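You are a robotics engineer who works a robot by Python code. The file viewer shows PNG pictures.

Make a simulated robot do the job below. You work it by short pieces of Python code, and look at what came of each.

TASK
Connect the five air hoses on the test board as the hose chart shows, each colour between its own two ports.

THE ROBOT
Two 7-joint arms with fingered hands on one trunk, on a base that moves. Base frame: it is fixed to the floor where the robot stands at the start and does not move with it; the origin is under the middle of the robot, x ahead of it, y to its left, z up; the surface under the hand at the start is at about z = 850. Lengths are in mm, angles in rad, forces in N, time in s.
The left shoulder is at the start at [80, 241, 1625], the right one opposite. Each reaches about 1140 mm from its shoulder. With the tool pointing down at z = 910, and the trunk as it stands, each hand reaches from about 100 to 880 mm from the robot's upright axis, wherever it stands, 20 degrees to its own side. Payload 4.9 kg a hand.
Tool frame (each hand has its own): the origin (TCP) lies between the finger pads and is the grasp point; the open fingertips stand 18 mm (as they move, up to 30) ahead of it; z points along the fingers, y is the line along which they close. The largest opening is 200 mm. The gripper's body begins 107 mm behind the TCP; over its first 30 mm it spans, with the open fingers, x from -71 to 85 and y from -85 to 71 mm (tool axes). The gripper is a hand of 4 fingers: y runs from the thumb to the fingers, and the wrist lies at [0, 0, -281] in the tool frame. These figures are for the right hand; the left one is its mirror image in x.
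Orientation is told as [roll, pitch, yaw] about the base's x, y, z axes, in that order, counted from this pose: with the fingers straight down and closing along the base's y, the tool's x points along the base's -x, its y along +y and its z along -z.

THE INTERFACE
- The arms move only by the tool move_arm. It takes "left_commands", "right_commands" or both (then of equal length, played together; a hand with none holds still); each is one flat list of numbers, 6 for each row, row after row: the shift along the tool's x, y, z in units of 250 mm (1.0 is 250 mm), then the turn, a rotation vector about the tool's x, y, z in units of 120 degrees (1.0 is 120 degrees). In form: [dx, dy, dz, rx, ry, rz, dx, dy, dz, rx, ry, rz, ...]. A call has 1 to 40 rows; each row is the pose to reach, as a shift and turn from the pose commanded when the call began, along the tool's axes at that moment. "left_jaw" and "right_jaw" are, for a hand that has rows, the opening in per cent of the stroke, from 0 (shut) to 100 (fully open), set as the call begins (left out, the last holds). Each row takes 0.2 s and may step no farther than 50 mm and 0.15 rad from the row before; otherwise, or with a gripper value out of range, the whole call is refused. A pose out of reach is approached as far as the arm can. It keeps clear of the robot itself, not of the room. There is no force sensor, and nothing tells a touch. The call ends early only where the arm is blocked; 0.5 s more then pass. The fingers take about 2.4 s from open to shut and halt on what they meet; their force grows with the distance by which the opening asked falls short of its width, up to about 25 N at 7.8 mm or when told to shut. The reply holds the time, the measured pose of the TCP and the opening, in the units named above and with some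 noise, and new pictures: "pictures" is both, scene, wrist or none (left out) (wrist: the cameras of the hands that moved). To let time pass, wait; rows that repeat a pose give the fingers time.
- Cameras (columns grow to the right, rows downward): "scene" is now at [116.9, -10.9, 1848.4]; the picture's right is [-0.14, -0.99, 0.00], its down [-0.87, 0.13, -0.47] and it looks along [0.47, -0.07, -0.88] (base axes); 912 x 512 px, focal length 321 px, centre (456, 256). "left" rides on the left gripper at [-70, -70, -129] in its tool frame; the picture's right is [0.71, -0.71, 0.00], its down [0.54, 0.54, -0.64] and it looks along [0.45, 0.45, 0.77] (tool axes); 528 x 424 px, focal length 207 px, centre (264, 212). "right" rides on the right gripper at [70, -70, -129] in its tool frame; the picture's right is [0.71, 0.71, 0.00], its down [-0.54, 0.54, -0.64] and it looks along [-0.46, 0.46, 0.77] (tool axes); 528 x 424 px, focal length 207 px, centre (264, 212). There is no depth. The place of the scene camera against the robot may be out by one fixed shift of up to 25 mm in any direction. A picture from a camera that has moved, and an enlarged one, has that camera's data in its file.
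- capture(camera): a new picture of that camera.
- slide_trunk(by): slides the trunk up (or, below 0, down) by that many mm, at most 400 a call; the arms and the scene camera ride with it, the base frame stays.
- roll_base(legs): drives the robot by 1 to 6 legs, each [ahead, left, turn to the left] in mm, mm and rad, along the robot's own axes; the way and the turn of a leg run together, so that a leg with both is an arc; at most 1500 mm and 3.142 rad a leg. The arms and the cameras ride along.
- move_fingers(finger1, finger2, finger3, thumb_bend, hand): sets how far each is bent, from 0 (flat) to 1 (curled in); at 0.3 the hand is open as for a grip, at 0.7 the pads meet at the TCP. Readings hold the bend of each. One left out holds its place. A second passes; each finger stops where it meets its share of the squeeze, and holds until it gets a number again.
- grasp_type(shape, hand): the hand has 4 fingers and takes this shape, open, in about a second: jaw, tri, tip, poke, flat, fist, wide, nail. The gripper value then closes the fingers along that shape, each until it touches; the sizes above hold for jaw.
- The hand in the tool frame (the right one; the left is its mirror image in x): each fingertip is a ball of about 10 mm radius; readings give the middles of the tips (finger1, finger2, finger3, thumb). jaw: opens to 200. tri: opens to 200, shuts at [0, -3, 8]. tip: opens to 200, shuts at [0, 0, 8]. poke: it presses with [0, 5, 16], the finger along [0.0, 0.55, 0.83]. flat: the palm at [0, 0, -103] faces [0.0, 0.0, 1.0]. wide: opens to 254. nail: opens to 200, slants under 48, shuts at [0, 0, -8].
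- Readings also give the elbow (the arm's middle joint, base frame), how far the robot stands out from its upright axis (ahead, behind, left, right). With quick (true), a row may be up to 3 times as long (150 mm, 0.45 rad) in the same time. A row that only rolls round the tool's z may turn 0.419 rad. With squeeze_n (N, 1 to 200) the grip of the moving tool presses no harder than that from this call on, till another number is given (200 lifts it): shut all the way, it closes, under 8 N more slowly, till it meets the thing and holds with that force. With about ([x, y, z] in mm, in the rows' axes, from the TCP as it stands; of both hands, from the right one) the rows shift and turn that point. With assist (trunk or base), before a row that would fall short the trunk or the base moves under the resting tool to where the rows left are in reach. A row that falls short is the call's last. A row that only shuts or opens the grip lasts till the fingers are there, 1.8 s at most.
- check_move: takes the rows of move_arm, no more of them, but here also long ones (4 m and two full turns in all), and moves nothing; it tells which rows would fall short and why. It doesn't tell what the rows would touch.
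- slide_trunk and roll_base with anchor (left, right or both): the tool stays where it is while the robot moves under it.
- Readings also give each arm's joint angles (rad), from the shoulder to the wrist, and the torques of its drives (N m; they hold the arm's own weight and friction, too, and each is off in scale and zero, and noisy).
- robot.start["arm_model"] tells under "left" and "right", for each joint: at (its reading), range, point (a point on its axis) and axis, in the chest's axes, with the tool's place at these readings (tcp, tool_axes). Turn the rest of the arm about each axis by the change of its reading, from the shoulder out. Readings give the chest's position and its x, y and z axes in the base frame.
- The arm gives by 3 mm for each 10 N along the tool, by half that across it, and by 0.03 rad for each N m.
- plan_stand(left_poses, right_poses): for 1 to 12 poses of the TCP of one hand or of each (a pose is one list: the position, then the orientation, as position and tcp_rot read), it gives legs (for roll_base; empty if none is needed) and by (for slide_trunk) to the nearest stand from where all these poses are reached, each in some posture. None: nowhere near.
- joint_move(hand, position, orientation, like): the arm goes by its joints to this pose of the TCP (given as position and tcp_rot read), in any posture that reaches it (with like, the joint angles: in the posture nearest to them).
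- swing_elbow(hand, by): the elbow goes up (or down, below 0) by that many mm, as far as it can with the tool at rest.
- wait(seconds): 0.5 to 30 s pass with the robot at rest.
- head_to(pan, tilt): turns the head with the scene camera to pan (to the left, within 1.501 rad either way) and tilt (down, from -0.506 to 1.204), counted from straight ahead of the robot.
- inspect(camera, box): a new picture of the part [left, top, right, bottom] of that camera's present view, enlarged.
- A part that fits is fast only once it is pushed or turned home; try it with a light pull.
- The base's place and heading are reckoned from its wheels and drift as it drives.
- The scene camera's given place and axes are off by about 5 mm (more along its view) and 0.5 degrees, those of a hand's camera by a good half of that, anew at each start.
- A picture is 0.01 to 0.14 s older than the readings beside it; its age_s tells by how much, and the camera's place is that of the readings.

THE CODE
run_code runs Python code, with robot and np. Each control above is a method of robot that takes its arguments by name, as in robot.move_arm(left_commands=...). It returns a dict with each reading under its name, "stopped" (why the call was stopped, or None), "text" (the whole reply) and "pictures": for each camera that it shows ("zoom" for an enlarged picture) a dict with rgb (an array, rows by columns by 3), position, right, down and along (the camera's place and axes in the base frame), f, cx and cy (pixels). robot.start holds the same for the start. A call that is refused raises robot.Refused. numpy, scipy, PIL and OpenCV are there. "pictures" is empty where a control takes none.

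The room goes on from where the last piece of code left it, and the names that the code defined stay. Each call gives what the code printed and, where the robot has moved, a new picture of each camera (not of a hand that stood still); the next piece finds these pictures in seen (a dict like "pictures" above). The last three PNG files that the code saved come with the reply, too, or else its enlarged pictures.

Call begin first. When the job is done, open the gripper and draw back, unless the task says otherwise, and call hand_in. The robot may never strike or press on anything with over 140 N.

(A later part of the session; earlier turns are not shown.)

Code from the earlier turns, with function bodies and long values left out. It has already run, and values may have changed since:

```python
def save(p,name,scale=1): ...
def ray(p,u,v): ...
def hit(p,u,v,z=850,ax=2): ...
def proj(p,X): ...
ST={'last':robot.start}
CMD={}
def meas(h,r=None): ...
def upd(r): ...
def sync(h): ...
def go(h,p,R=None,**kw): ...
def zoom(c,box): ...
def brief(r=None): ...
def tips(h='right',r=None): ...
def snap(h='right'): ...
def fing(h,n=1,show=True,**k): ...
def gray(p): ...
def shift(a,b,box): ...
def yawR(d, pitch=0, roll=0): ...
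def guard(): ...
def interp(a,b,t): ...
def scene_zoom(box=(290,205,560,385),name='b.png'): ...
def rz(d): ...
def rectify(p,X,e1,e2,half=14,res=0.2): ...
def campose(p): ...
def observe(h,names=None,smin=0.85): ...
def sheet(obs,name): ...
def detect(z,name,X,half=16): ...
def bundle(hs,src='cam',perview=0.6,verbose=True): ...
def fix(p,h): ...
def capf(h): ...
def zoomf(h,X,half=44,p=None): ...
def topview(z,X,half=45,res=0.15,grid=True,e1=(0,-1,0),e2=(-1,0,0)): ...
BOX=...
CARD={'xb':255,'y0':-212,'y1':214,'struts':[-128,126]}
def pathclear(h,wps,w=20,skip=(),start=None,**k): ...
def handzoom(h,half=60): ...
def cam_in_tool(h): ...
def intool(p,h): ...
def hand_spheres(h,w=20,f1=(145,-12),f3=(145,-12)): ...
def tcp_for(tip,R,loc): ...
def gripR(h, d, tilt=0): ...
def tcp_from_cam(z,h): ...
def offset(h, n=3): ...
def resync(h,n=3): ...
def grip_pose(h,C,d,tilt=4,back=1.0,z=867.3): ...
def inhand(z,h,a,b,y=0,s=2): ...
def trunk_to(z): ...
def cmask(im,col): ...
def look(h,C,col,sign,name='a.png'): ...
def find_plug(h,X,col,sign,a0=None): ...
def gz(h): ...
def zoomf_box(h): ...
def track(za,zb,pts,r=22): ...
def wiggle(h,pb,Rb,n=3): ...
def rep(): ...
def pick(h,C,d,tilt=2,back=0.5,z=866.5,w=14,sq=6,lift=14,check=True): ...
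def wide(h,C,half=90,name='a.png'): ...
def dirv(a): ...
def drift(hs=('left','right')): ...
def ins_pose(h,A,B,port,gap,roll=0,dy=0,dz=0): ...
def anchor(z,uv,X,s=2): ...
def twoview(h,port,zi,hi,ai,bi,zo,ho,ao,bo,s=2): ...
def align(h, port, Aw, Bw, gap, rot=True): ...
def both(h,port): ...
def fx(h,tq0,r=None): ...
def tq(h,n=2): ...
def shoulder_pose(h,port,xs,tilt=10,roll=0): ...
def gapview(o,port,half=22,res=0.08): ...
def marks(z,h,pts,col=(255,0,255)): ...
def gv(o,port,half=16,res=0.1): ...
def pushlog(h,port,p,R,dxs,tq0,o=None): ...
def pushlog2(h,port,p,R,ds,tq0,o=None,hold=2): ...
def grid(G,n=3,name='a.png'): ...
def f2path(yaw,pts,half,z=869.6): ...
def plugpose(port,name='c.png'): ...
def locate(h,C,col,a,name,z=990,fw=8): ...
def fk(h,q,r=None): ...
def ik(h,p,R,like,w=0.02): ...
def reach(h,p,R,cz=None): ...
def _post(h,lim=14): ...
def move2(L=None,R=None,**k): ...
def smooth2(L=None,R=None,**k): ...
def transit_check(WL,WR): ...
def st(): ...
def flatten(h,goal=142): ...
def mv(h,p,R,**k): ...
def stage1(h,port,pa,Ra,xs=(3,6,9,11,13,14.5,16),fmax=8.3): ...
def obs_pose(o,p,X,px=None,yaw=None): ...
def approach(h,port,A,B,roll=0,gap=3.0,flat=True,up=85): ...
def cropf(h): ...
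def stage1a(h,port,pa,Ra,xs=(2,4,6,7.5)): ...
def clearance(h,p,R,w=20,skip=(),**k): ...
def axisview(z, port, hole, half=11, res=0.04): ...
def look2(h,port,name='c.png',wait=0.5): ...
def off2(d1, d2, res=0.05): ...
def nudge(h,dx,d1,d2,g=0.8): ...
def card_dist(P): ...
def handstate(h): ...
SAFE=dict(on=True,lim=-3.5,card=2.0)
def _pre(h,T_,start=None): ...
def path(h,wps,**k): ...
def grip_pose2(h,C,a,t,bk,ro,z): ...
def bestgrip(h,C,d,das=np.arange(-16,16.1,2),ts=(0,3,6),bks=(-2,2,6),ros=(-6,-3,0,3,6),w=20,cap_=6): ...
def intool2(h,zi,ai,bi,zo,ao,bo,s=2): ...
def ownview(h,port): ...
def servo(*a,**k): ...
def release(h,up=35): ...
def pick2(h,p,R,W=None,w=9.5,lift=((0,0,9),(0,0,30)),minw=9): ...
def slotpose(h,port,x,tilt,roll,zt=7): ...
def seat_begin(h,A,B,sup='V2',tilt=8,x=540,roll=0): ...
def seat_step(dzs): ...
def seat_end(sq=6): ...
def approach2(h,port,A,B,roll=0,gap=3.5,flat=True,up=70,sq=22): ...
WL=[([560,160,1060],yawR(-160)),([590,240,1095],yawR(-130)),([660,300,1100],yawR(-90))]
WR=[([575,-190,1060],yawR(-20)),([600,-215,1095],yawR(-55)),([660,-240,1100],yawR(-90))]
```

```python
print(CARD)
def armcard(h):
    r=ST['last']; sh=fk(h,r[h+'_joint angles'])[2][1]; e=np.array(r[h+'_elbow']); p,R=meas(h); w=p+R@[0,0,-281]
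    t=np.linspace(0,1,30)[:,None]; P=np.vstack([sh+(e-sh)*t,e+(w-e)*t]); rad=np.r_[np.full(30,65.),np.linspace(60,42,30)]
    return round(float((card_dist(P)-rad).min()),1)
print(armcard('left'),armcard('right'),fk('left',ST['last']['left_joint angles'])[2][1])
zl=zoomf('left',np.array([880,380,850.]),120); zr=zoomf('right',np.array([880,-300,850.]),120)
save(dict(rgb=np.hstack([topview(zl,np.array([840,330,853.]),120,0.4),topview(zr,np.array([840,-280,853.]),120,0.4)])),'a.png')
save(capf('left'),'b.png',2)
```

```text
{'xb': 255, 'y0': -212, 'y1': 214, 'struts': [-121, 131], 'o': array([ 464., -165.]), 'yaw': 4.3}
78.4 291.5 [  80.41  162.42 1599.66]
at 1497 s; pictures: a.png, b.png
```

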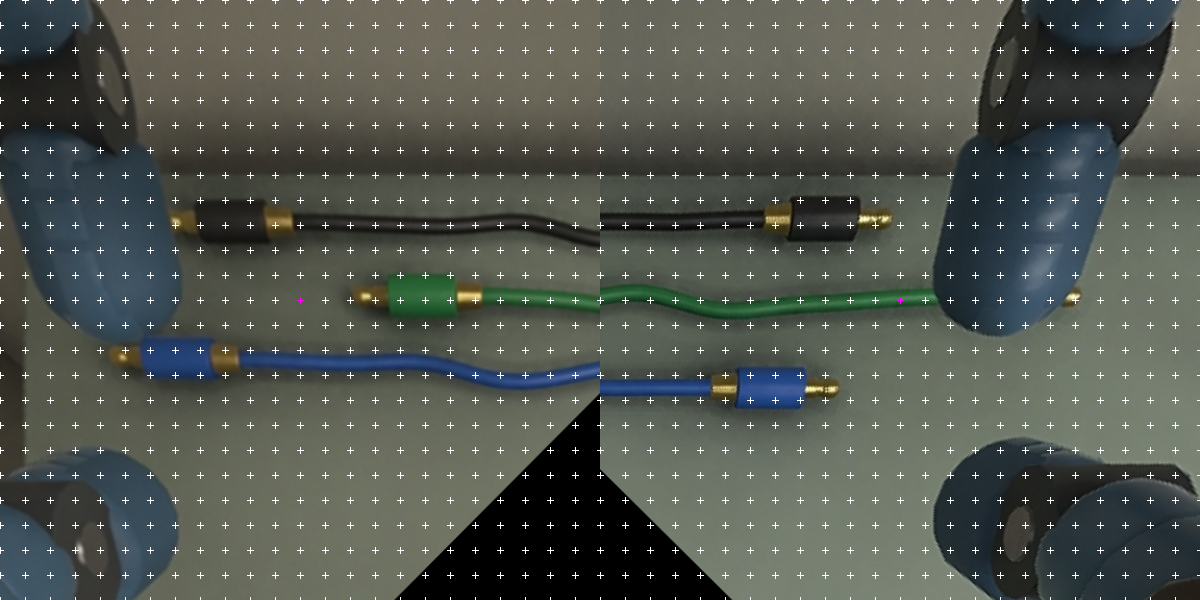

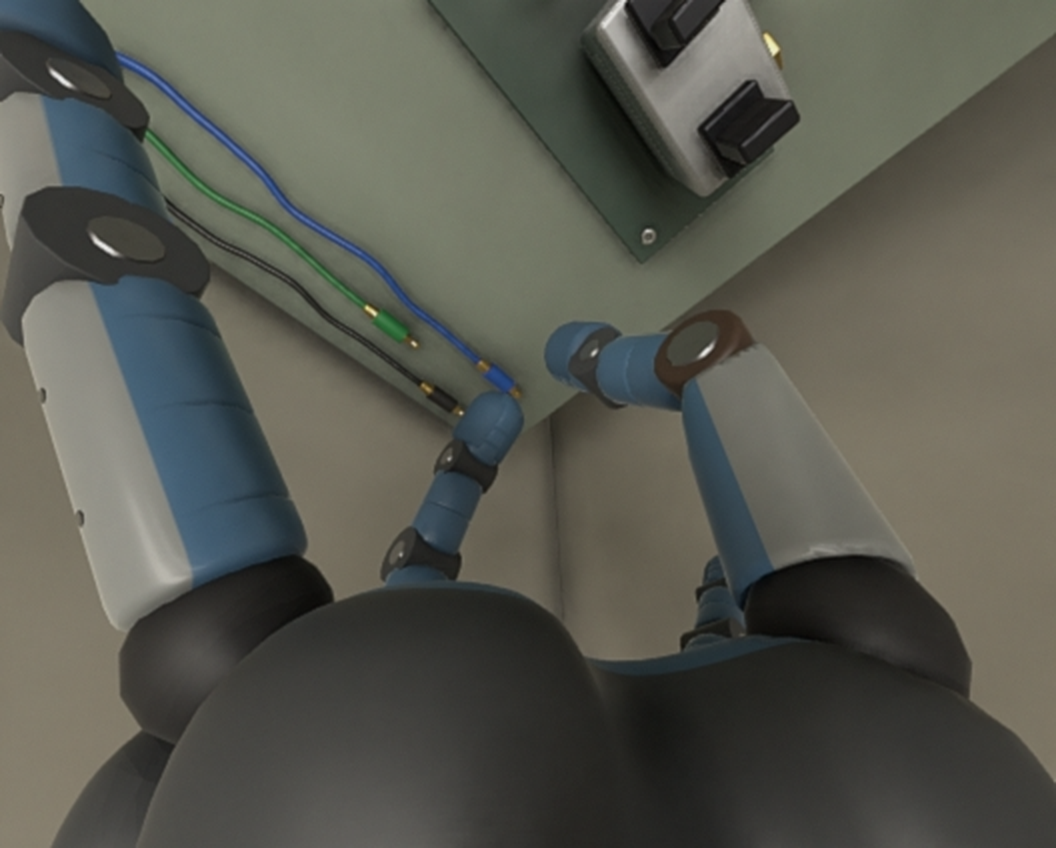

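```python
w1=capf('left'); z1=zoomf_=fix(zoom('left',[230,200,330,280]),'left'); save(z1,'a.png')
move2(L=([730,110,1060],yawR(-100)),verbose=True); upd(robot.wait(seconds=0.7)); print(armcard('left'))
w2=capf('left'); save(w2,'b.png',2)
```

```text
left at [ 730.8  107.7 1060.8] err [ 0.8 -2.3  0.8] rerr [-5. -1.  6.] elbow [341.1, 227.0, 1237.4] q [ 0.34  0.56 -0.62  1.48  0.34 -1.92  0.17]
62.2
at 1502 s; pictures: scene, left, a.png, b.png
```

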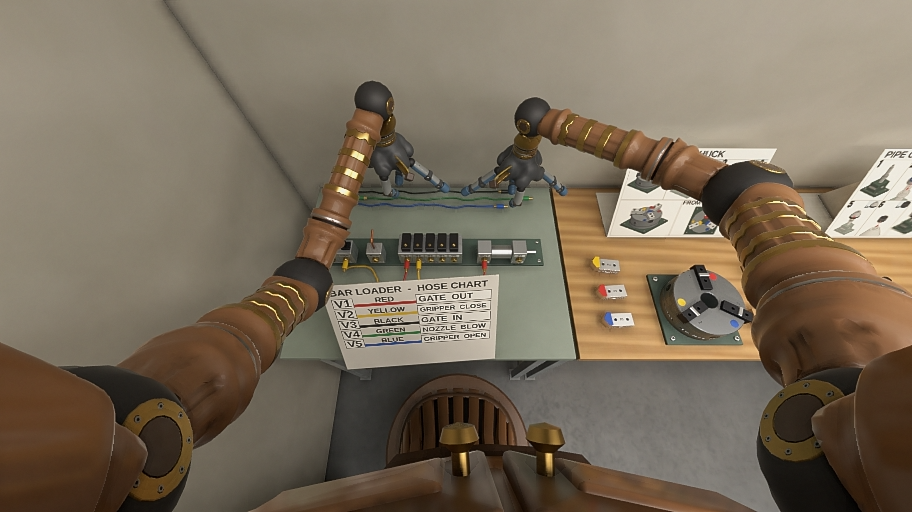

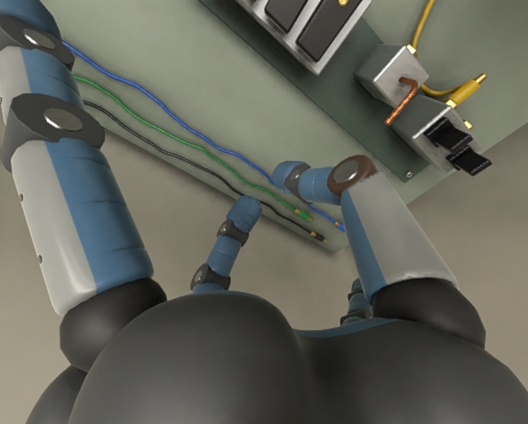

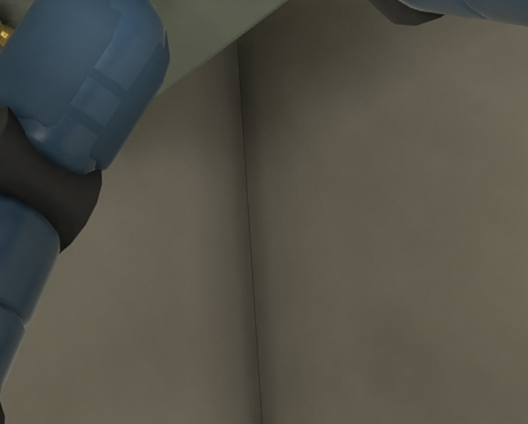

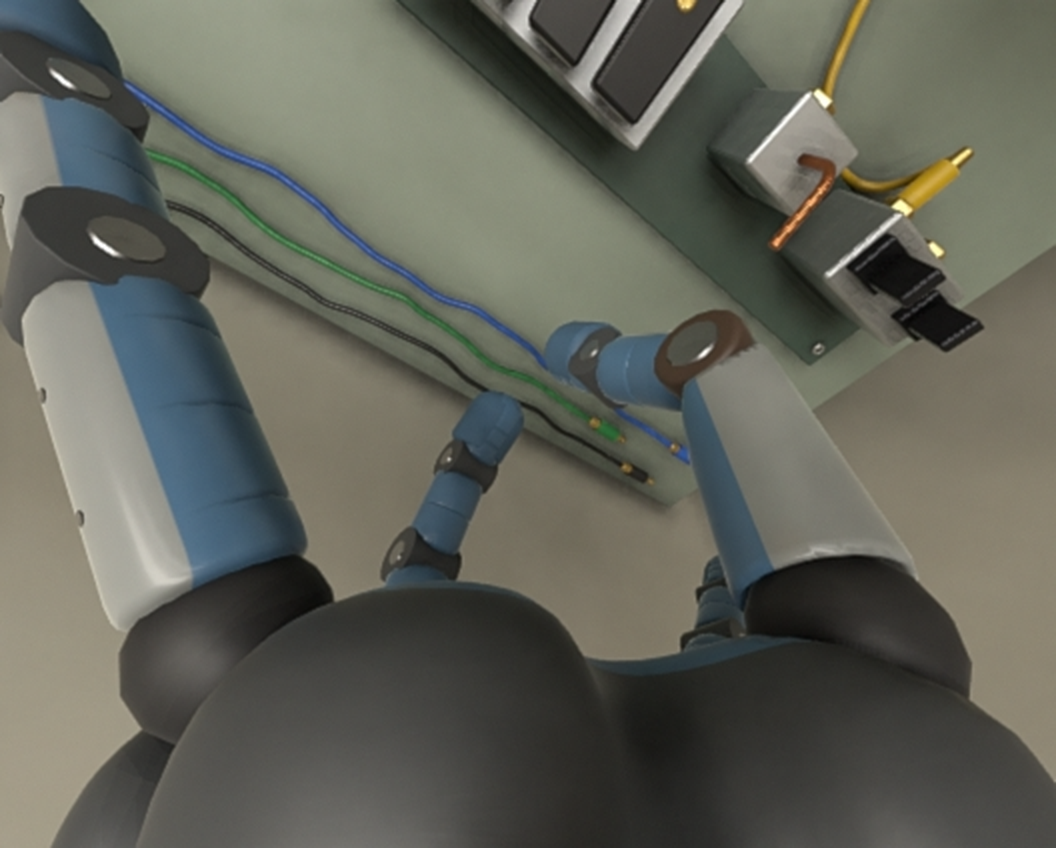

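```python
move2(L=([730,115,1060],yawR(-72)),verbose=False); upd(robot.wait(seconds=0.7))
w2=capf('left'); u=proj(w2,np.array([910,555,850.])); print(u)
z2=fix(zoom('left',[u[0]-50,u[1]-40,u[0]+50,u[1]+40]),'left'); save(z2,'a.png')
```

```text
[277.02 285.33]
at 1505 s; pictures: scene, left, a.png
```

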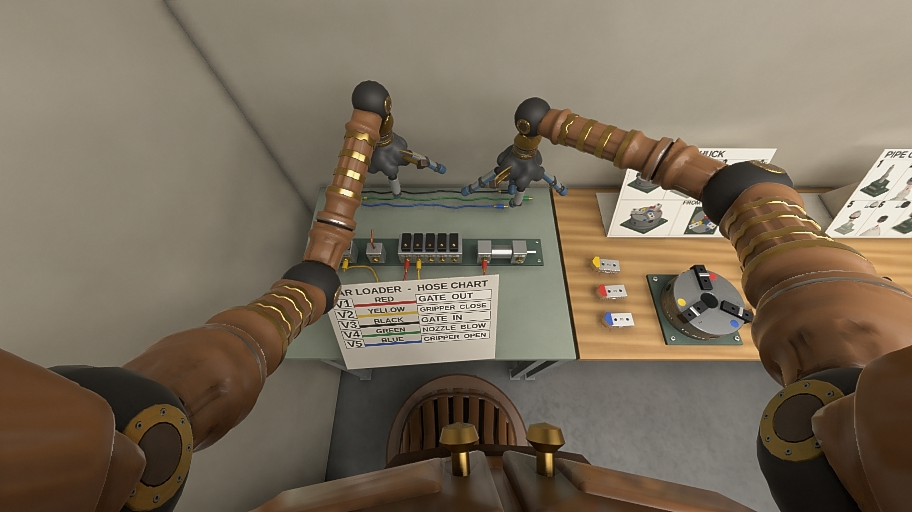

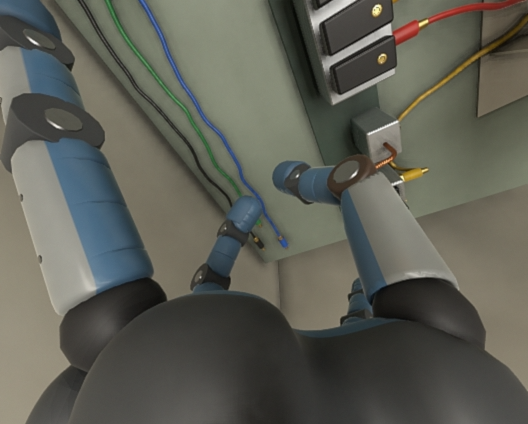

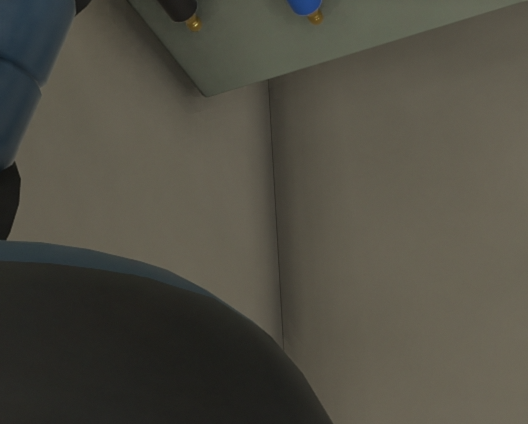

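```python
def vline(z,pts):
    out=[]
    for u,v in pts:
        o,d=ray(z,u,v); out.append(d[:2]/np.linalg.norm(d[:2]))
    return o[:2],out
o1,d1=vline(z1,[(237,45),(250,240),(262,420)]); o2,d2=vline(z2,[(268,82),(276,220),(284,348)])
for a_ in d1:
    print([np.round(o1+np.linalg.solve(np.c_[a_,-b_],o2-o1)[0]*a_,1) for b_ in d2])
print(hit(z2,206,97,850) if True else '')
```

```text
[array([897.3, 541.5]), array([897.4, 541.6]), array([896.9, 541. ])]
[array([897.3, 541.7]), array([897.5, 541.9]), array([897. , 541.2])]
[array([897.4, 541.8]), array([897.5, 542. ]), array([897. , 541.4])]
[891.29 441.59 850.  ]
at 1505 s; pictures: none, as the robot has not moved
```

```python
BOX['backwall']=(893,1200,-2000,2000,0,3000); BOX['leftwall']=(-500,1200,537,900,0,3000)
for x in (695,705,715,725):
    for h,y,a in (('left',372,90),('right',-227,-90)):
        p,R=grip_pose2(h,[x,y,857.5],a,2,2,0,868); print(x,h,clearance(h,p,R,24,skip=('table',))[:3])
for ro in (-4,-2,0,2,4):
    p,R=grip_pose2('left',[815,378,857.5],90,2,2,ro,867); print(ro,p,clearance('left',p,R,24,skip=('table',))[:3],reach('left',p,R,1500))
```

```text
695 left [(-4.2, 'plate', 'th'), (8.2, 'jaws', 'cam'), (8.6, 'grip', 'th')]
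695 right [(-4.2, 'plate', 'th'), (0.4, 'barrel', 'th'), (9.1, 'cylI', 'th')]
705 left [(2.9, 'plate', 'th'), (12.3, 'leftwall', 'f3'), (13.4, 'jaws', 'cam')]
705 right [(2.9, 'plate', 'th'), (9.6, 'barrel', 'th'), (14.3, 'cylI', 'th')]
715 left [(10.6, 'plate', 'th'), (12.3, 'leftwall', 'f3'), (20.2, 'jaws', 'cam')]
715 right [(10.6, 'plate', 'th'), (19.2, 'barrel', 'th'), (21.6, 'cylI', 'th')]
725 left [(12.3, 'leftwall', 'f3'), (18.1, 'plate', 'th'), (28.1, 'jaws', 'cam')]
725 right [(18.1, 'plate', 'th'), (28.9, 'barrel', 'th'), (30.0, 'cylI', 'th')]
-4 [814.44 375.72 868.02] [(4.3, 'backwall', 'f2'), (6.3, 'leftwall', 'f3'), (80.6, 'plate', 'th')] 822.8421643578471
-2 [814.72 375.72 867.51] [(2.5, 'backwall', 'f2'), (6.3, 'leftwall', 'f3'), (82.9, 'plate', 'th')] 831.6014186025361
0 [815.   375.72 867.  ] [(0.7, 'backwall', 'f2'), (6.3, 'leftwall', 'f3'), (85.3, 'plate', 'th')] 840.5484116028416
2 [815.28 375.72 867.51] [(-1.1, 'backwall', 'f2'), (6.3, 'leftwall', 'f3'), (88.3, 'plate', 'th')] 849.2324431829072
4 [815.56 375.72 868.02] [(-5.9, 'backwall', 'palm'), (6.3, 'leftwall', 'f3'), (91.3, 'plate', 'th')] 858.0808634641214
at 1505 s; pictures: none, as the robot has not moved
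```

```python
_g0=guard
def guard():
    _g0()
    c=armcard('left')
    if c<35:
        r=upd(robot.swing_elbow(hand='left',by=30)); print('elbow up',r['left_elbow'],c,armcard('left')); _g0()
        if armcard('left')<15: raise RuntimeError('left arm near card')
move2(L=([770,365,990],yawR(-90)),R=([780,-232,990],yawR(-90))); print(armcard('left'))
trunk_to(1530); print(armcard('left'),armcard('right'))
CL,dL,im1=find_plug('left',[815,378],'blue',1,a0=90); CR,dR,im2=find_plug('right',[803,-228],'blue',1,a0=-90)
save(dict(rgb=np.hstack([im1,im2])),'a.png')
```

```text
left at [768.3 363.  990.7] err [-1.7 -2.   0.7] rerr [-4. -2.  6.] elbow [353.2, 309.1, 1274.7] q [ 0.56  0.67 -0.51  1.07  0.32 -1.67 -0.1 ]
right at [ 778.2 -231.9  991.4] err [-1.8  0.1  1.4] rerr [-2.  0. -0.] elbow [451.3, -465.4, 1396.7] q [ 0.48  1.1  -1.64  1.14  1.16 -1.32  0.73]
103.8
left_elbow [355.1, 318.2, 1211.7]; right_elbow [460.8, -490.8, 1361.6]; stands out [854.0, 300.0, 603.0, 493.0]; robot x, y, heading [1.8, -81.2, 0.001]; chest position [8.6, -77.9, 1531.7]; 
53.7 286.2
left blue centre [812.88 376.62 857.5 ] dir 88.0 score 0.95
right blue centre [ 803.38 -227.38  857.5 ] dir -90.0 score 0.98
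at 1514 s; pictures: scene, right, left, a.png
```

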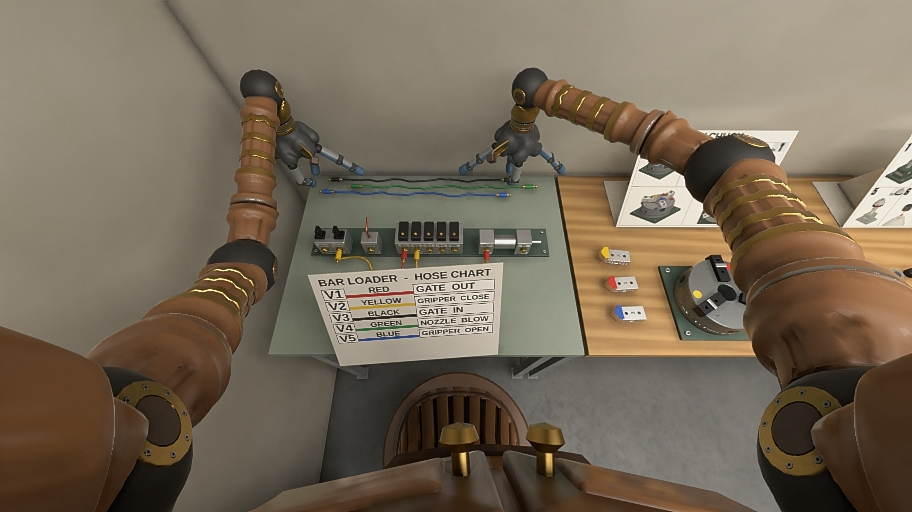

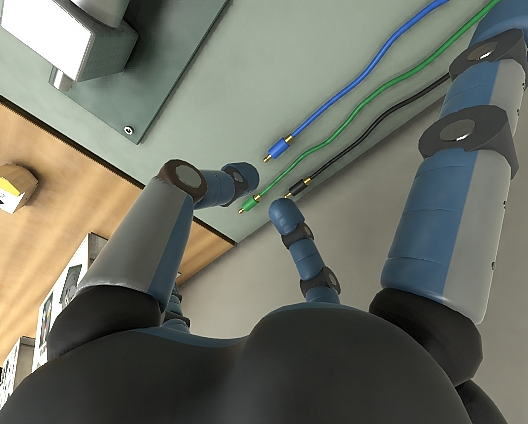

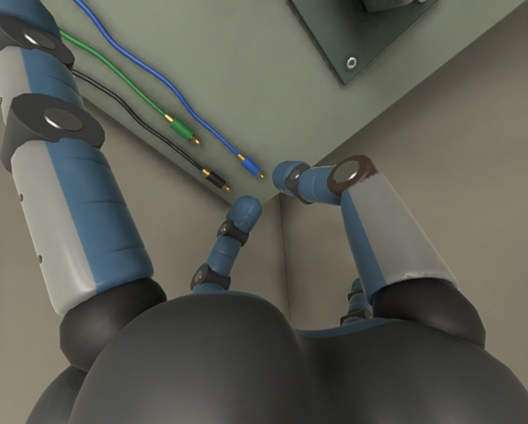

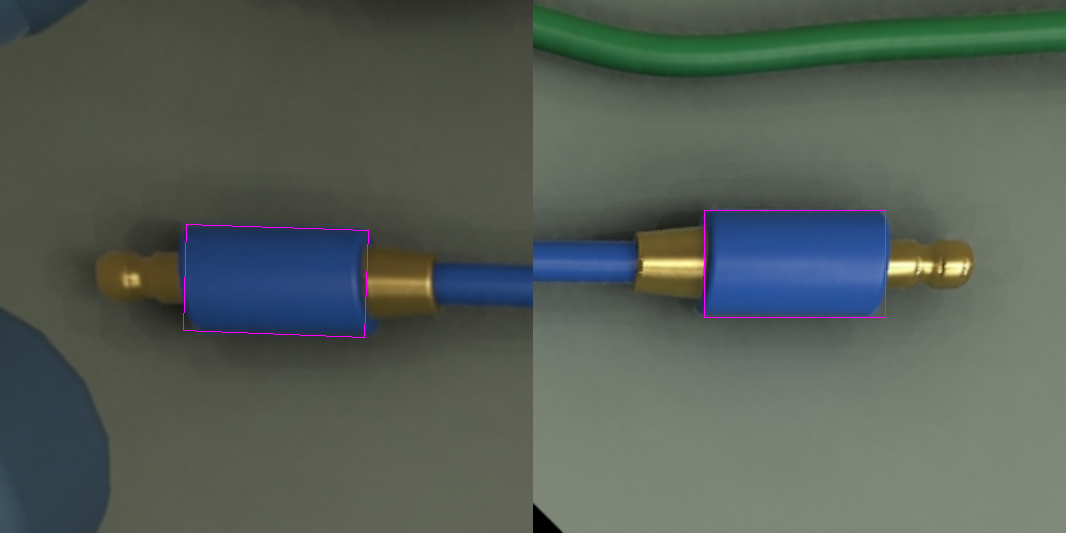

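```python
def pick3(h,C,a,t=2,bk=2,ro=0,z=866.5,w=10.5,sq=6,lift=9,minw=9,up=40):
    p,R=grip_pose2(h,C,a,t,bk,ro,z); print(h,p,round(reach(h,p,R)),pathclear(h,[(p,R)],2*w,skip=('table',),start=(p+[0,0,up],R))[:2])
    mv(h,p+[0,0,up],R,verbose=False,squeeze_n=30,**{h+'_jaw':w}); mv(h,p+[0,0,20],R,hold=2,verbose=False); resync(h,3); tq0=tq(h,1)
    mv(h,p+[0,0,6],R,step=5,verbose=False); mv(h,p,R,step=2,hold=2); print(np.round(fx(h,tq0),1))
    za=gz(h)
    go(h,p,R,jaw=0,hold=7,squeeze_n=sq,verbose=False); tips(h)
    wd=ST['last'][h+'_gripper_width']
    if not minw<wd<15.5: save(za,'c.png'); raise RuntimeError('width %s'%wd)
    mv(h,p+[0,0,lift],R,step=3,hold=1,verbose=False); tips(h)
    return p,R
pL,RL=pick3('left',CL,89.5,ro=-3); print(armcard('left'))
pR,RR=pick3('right',CR,-90,ro=0,w=10)
grid([np.asarray(gz(h)['rgb']) for h in ('left','right')],2,'a.png')
```

```text
left [812.44 374.35 867.27] 838 [(6.8, 'backwall', 'f2'), (7.7, 'leftwall', 'f3')]
left at [813.7 373.4 870.4] err [ 1.26 -0.95  3.13] rerr [-2.  4.  1.] elbow [392.6, 297.1, 1240.4] q [ 0.47  0.78 -0.52  0.74  0.33 -1.4  -0.13]
[ 3.1  0.3 -7.6]
tip 11.2 [0.2, 0.68, 0.25, 0.68] [[-124.9, -0.1, 3.1], [0.2, 15.3, 7.5], [118.7, 0.1, 4.8], [-0.3, -13.9, 7.0]]
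tip 11.2 [0.25, 0.68, 0.26, 0.68] [[-117.1, 0.2, 6.1], [0.2, 15.3, 7.5], [115.7, 0.3, 7.5], [-0.3, -13.9, 7.0]]
60.0
right [ 803.38 -225.1   866.5 ] 825 [(14.0, 'backwall', 'f2'), (76.6, 'plate', 'th')]
right at [ 802.8 -225.   868.9] err [-0.58  0.1   2.4 ] rerr [ 2. -0. -0.] elbow [462.5, -403.6, 1314.2] q [ 0.32  1.07 -1.63  0.85  1.18 -1.23  0.62]
[ 0.5 -0.4 -3.7]
tip 10.3 [0.18, 0.68, 0.25, 0.68] [[127.0, 0.4, 0.9], [-1.3, 13.5, 8.5], [-117.3, -0.3, 6.2], [-0.5, -13.6, 7.7]]
tip 10.3 [0.21, 0.68, 0.26, 0.68] [[122.9, -0.1, 3.0], [0.2, 13.6, 8.0], [-116.0, -0.1, 6.2], [-0.5, -13.6, 7.7]]
at 1535 s; pictures: scene, right, left, a.png
```

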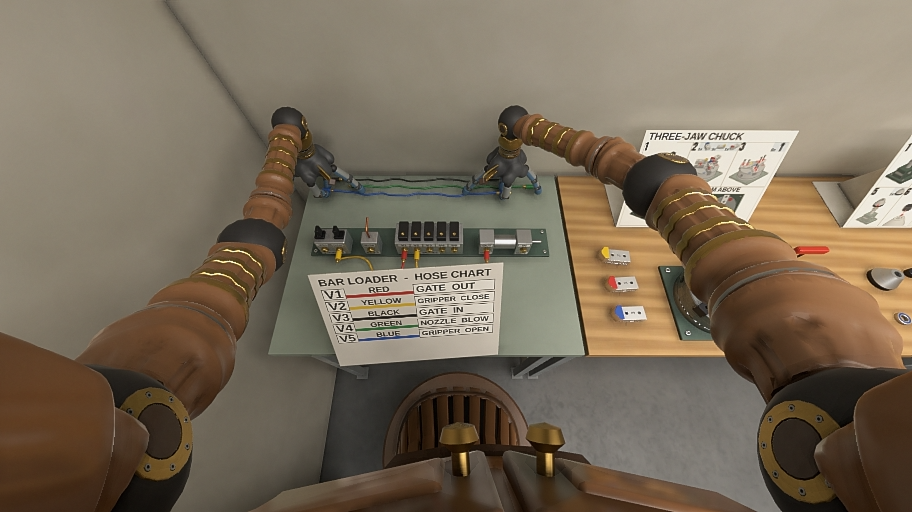

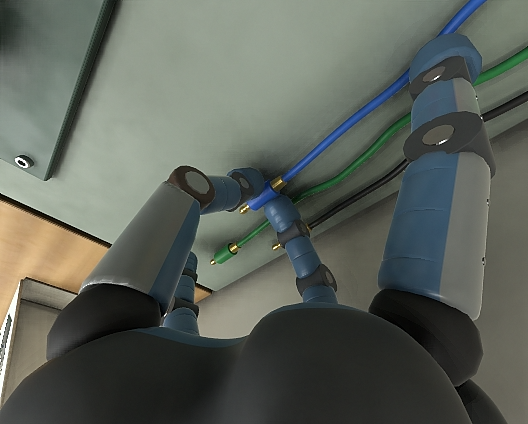

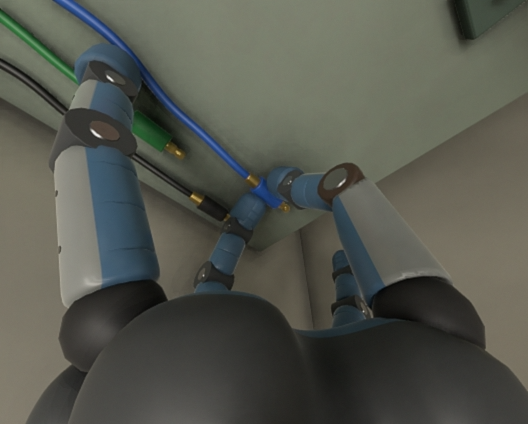

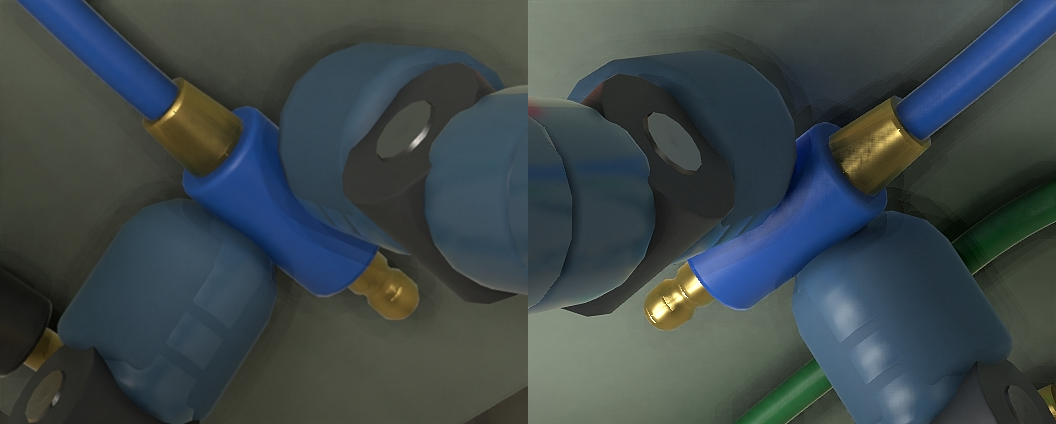

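```python
smooth2(L=(pL+[-6,-6,30],RL),R=(pR+[0,6,30],RR),vmax=8)
upd(robot.slide_trunk(by=65)); upd(robot.wait(seconds=0.5)); sync('left'); sync('right'); print(CMD['left'][0],CMD['right'][0]); 
pL2,RL2=grip_pose2('left',[712,374,857.5],90,2,2,0,869.5); pR2,RR2=grip_pose2('right',[712,-227,857.5],-90,2,2,0,869.5)
smooth2(L=(pL2+[0,-6,92],RL2),R=(pR2+[0,6,92],RR2),vmax=12); upd(robot.wait(seconds=1)); print(armcard('left')); resync('left',2); resync('right',2)
smooth2(L=(pL2+[0,-1,12],RL2),R=(pR2+[0,1,12],RR2),vmax=10); smooth2(L=(pL2,RL2),R=(pR2,RR2),vmax=5); tips('left'); tips('right'); print(armcard('left'))
```

```text
[806.9 367.2 961.9] [ 804.  -217.   964.3]
68.3
tip 11.1 [0.25, 0.68, 0.26, 0.68] [[-117.1, 0.2, 6.1], [0.2, 15.3, 7.5], [115.7, 0.3, 7.5], [-0.3, -13.9, 7.0]]
tip 10.3 [0.22, 0.68, 0.26, 0.68] [[121.2, 1.1, 5.3], [0.2, 13.6, 8.0], [-116.0, -0.1, 6.2], [-0.5, -13.6, 7.7]]
56.0
at 1550 s; pictures: scene, right, left
```

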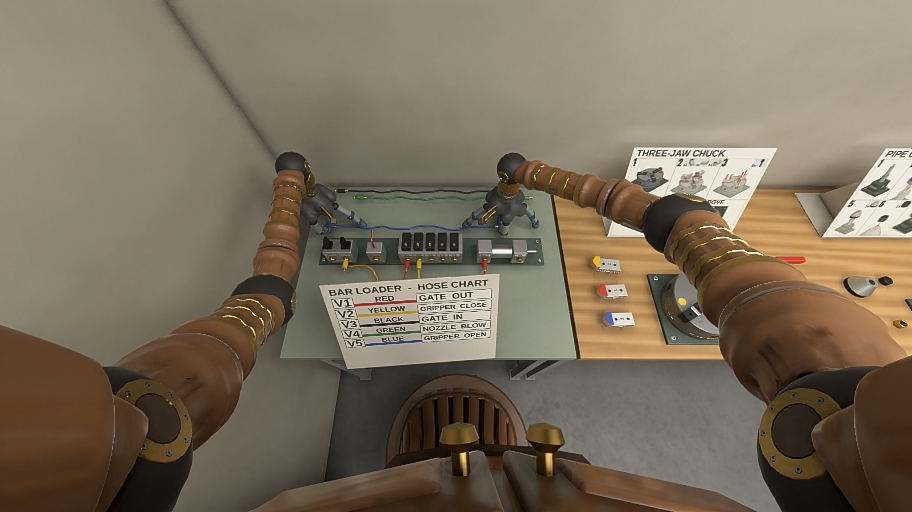

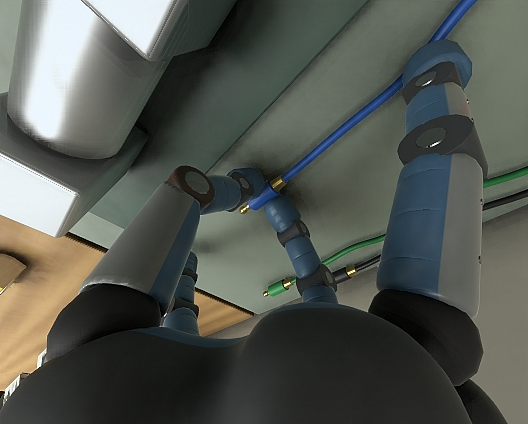

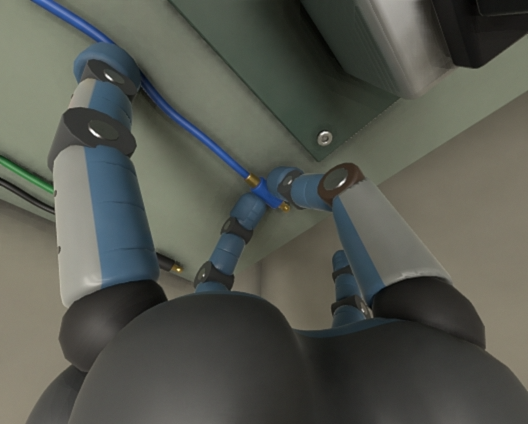

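```python
move2(L=(pL2,RL2),R=(pR2,RR2),hold=4,left_jaw=11,right_jaw=11,squeeze_n=30,verbose=False)
smooth2(L=(pL2+[0,0,30],RL2),R=(pR2+[0,0,30],RR2),vmax=10)
move2(L=([750,300,980],yawR(-90)),R=([750,-290,980],yawR(-90)))
for h in ('left','right'):
    fing(h,2,finger1=0.0,finger3=0.0,finger2=0.42,thumb_bend=0.7)
for h in ('left','right'):
    fing(h,2,thumb_bend=0.9)
```

```text
left at [750.5 299.8 978.7] err [ 0.5 -0.2 -1.3] rerr [-2.  1. -4.] elbow [328.1, 283.4, 1244.0] q [ 0.53  0.59 -0.56  1.21  0.3  -1.71 -0.01]
right at [ 750.  -289.8  981.5] err [0.  0.2 1.5] rerr [ 2. -3.  1.] elbow [422.1, -523.3, 1385.3] q [ 0.64  1.1  -1.71  1.27  1.14 -1.31  0.72]
fingers 141.3 [0.0, 0.43, 0.0, 0.7] [[-152.9, -0.4, -20.2], [-0.1, 76.0, 9.0], [150.4, 0.3, -16.6], [-0.4, -9.9, 8.9]]
fingers 141.6 [0.0, 0.43, 0.0, 0.7] [[152.9, -0.3, -21.3], [0.4, 76.0, 8.9], [-139.9, -0.8, -9.0], [0.5, -8.9, 8.0]]
fingers 140.4 [0.0, 0.42, 0.0, 0.94] [[-152.9, -0.4, -20.2], [0.2, 79.4, 8.2], [150.4, 0.3, -16.6], [0.1, 25.5, -29.5]]
fingers 140.8 [0.0, 0.42, 0.0, 0.93] [[152.9, -0.3, -21.3], [-0.8, 79.8, 8.3], [-139.9, -0.8, -9.0], [-0.6, 26.8, -29.2]]
at 1566 s; pictures: scene, right, left
```

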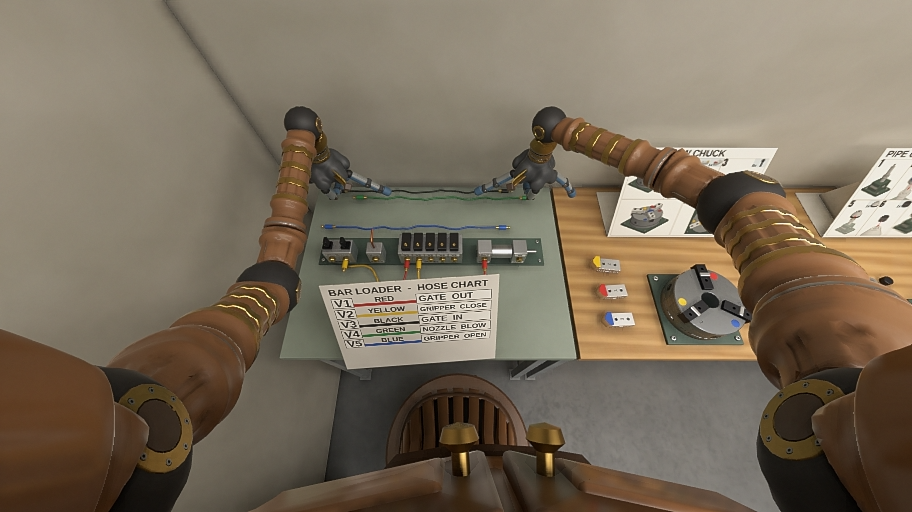

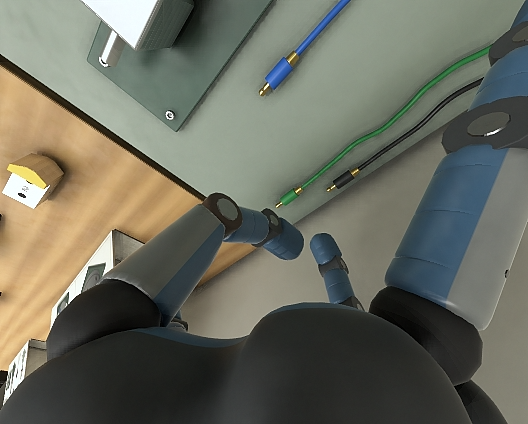

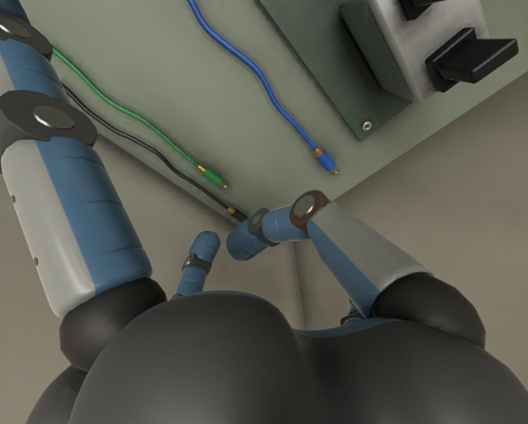

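```python
def rake_spheres(h):
    ft=np.array(ST['last'][h+'_fingertips']); S,nm=hand_spheres(h,20); keep=[i for i,n in enumerate(nm) if n not in('f2','th')]; S=list(S[keep]); nm=[nm[i] for i in keep]
    for sgn,tip,name in ((1,(ft[1][1],ft[1][2]),'f2'),(-1,(-ft[3][1],ft[3][2]),'th')):
        B_=np.array([55.,-112]); Tp=np.array(tip,float); d=np.linalg.norm(Tp-B_); l1,l2=70,66
        d_=min(d,l1+l2-0.01); a=(l1*l1-l2*l2+d_*d_)/(2*d_); hh=np.sqrt(max(l1*l1-a*a,0)); e=(Tp-B_)/d; n=np.array([e[1],-e[0]]); K=B_+e*a+n*hh
        for A_,C_,r0,r1 in ((B_,K,14,13),(K,Tp,12,10.5)):
            for t in np.linspace(0,1,8):
                q=A_+(C_-A_)*t; S.append((0,sgn*q[0],q[1],r0+(r1-r0)*t)); nm.append(name)
    return np.array(S),nm
def rclear(h,p,R):
    S,nm=rake_spheres(h); P=np.array(p)+S[:,:3]@R.T; out=[]
    for n,b in BOX.items():
        if n=='table': continue
        lo=np.array(b[0::2]);hi=np.array(b[1::2]); d=np.linalg.norm(np.maximum(np.maximum(lo-P,P-hi),0),axis=1)-S[:,3]; i=d.argmin(); out.append((round(float(d[i]),1),n,str(nm[i])))
    return sorted(out)[:3]
def rpose(h,x,y,z=861.5,lean=0):
    R=yawR(-90,pitch=-lean); ft=np.array(ST['last'][h+'_fingertips'])[1].copy(); ft[0]=0; return np.array([x,y,z])-R@ft,R
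def rmove(L=None,R=None,lean=0,vmax=8,**k):
    T_={}
    for h,K,t in (('left','L',L),('right','R',R)):
        if t is not None:
            T_[K]=rpose(h,*t,lean=lean); c=rclear(h,*T_[K])
            if c[0][0]<-0.6: raise RuntimeError(str(c))
    SAFE['on']=False
    try: smooth2(**T_,vmax=vmax,**k)
    finally: SAFE['on']=True
GL,dL,im1=find_plug('left',[838,283],'green',1,a0=90); GR,dR,im2=find_plug('right',[840,-335],'green',1,a0=-90)
save(dict(rgb=np.hstack([im1,im2])),'a.png')
for x in (857,815,772):
    for h,y in (('left',280),('right',-331)):
        p,R=rpose(h,x,y); print(x,h,p,rclear(h,p,R),round(reach(h,p,R)),round(reach(h,p,R,1550)))
```

```text
left green centre [839.38 282.38 857.5 ] dir 90.5 score 0.84
right green centre [ 838.12 -323.38  857.5 ] dir -90.0 score 0.84
857 left [777.6 280.  869.7] [(6.0, 'backwall', 'f2'), (53.3, 'tube', 'cam'), (77.8, 'plate', 'th')] 835 812
857 right [ 777.2 -331.   869.8] [(6.4, 'backwall', 'f2'), (78.8, 'plate', 'th'), (90.6, 'cylI', 'cam')] 826 803
815 left [735.6 280.  869.7] [(18.5, 'tube', 'cam'), (48.0, 'backwall', 'f2'), (50.1, 'plate', 'th')] 800 777
815 right [ 735.2 -331.   869.8] [(48.4, 'backwall', 'f2'), (50.9, 'plate', 'th'), (64.5, 'cylI', 'cam')] 791 767
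772 left [692.6 280.  869.7] [(7.4, 'tube', 'cam'), (13.6, 'grip', 'th'), (13.7, 'jaws', 'th')] 766 741
772 right [ 692.2 -331.   869.8] [(24.2, 'plate', 'f1'), (36.1, 'cylI', 'th'), (39.9, 'rod', 'th')] 756 731
at 1566 s; pictures: a.png
```

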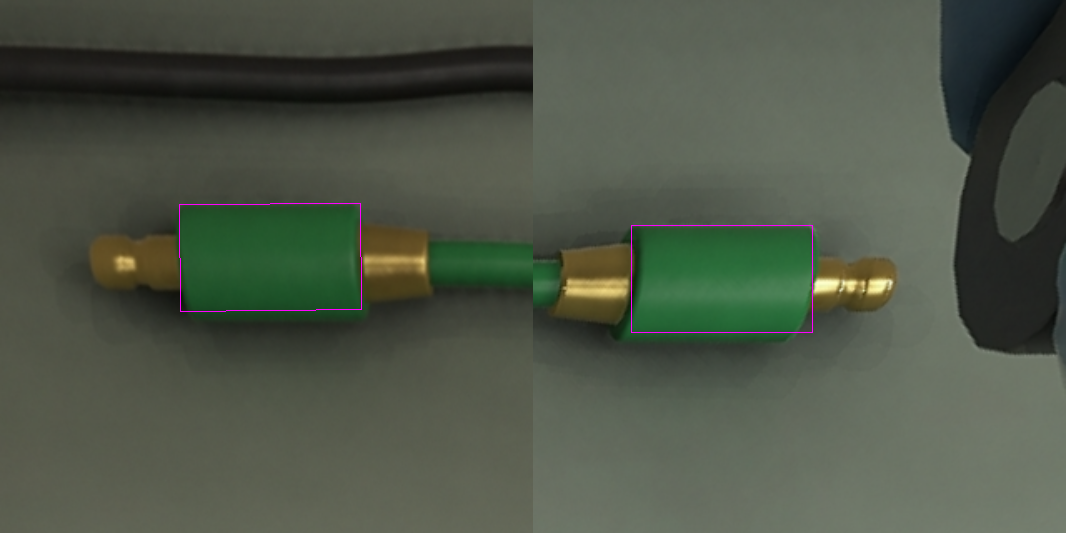

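```python
def sview(name='a.png',box=(300,165,570,245)):
    save(zoom('scene',box),name)
def hview(XL,XR,name='b.png',half=70):
    ims_=[]
    for h,X in (('left',XL),('right',XR)):
        X=np.array([X[0],X[1],856.]); ims_.append(topview(zoomf(h,X,90),X,half,0.25))
    save(dict(rgb=np.hstack(ims_)),name)
rmove(L=(856.5,277,890),R=(858,-318,890),vmax=14); resync('left',2); resync('right',2); tl=tq('left',1); tr=tq('right',1)
rmove(L=(856.5,277,862),R=(858,-318,862),vmax=6); print(fx('left',tl),fx('right',tr),meas('left')[0]-CMD['left'][0],meas('right')[0]-CMD['right'][0])
rmove(L=(832,277,862),R=(832,-318,862),vmax=4); print(armcard('left'))
hview((820,277),(820,-318)); sview()
```

```text
[-0.26  0.17  0.54] [ 0.05 -0.3  -2.05] [ 0.5  0.6 -0.9] [-0.1  1.3 -0.1]
55.5
at 1576 s; pictures: scene, right, left, b.png, a.png
```

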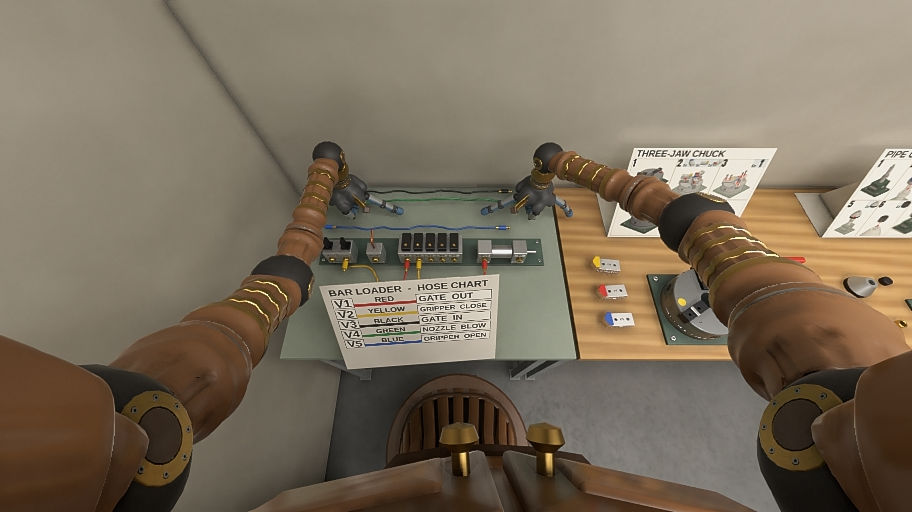

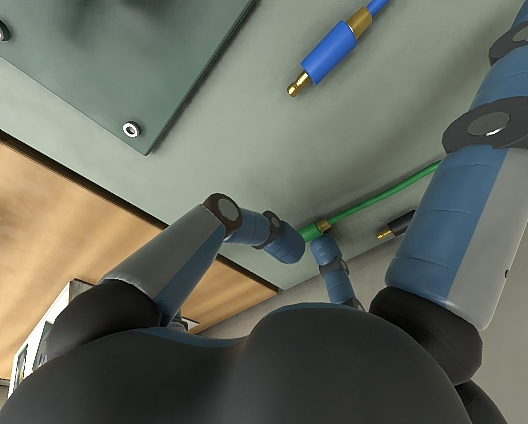

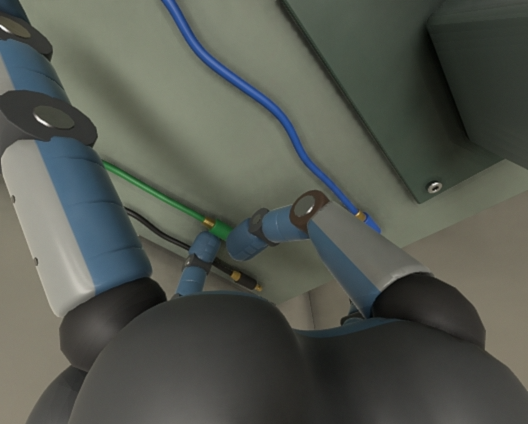

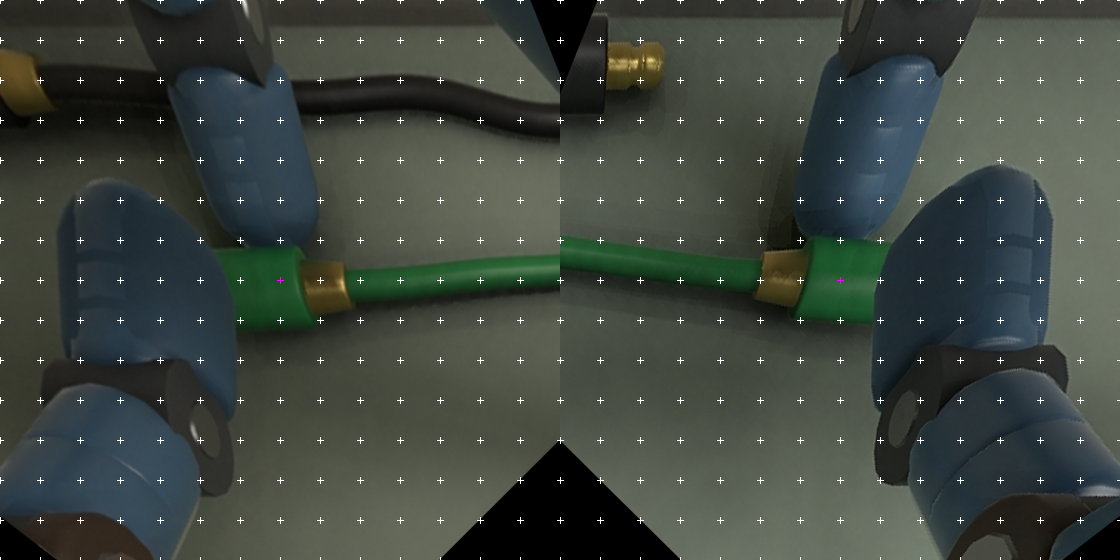

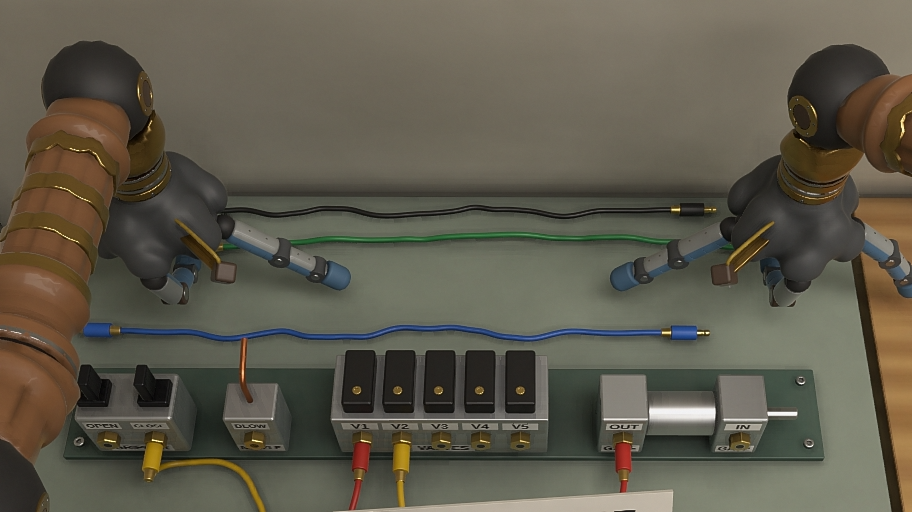

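```python
rmove(L=(802,275,862),R=(802,-316,862),vmax=4); print(armcard('left'))
hview((790,275),(790,-316)); sview()
```

```text
elbow up [315.9, 326.6, 1251.2] 31.0 69.8
69.8
at 1580 s; pictures: scene, right, left, b.png, a.png
```

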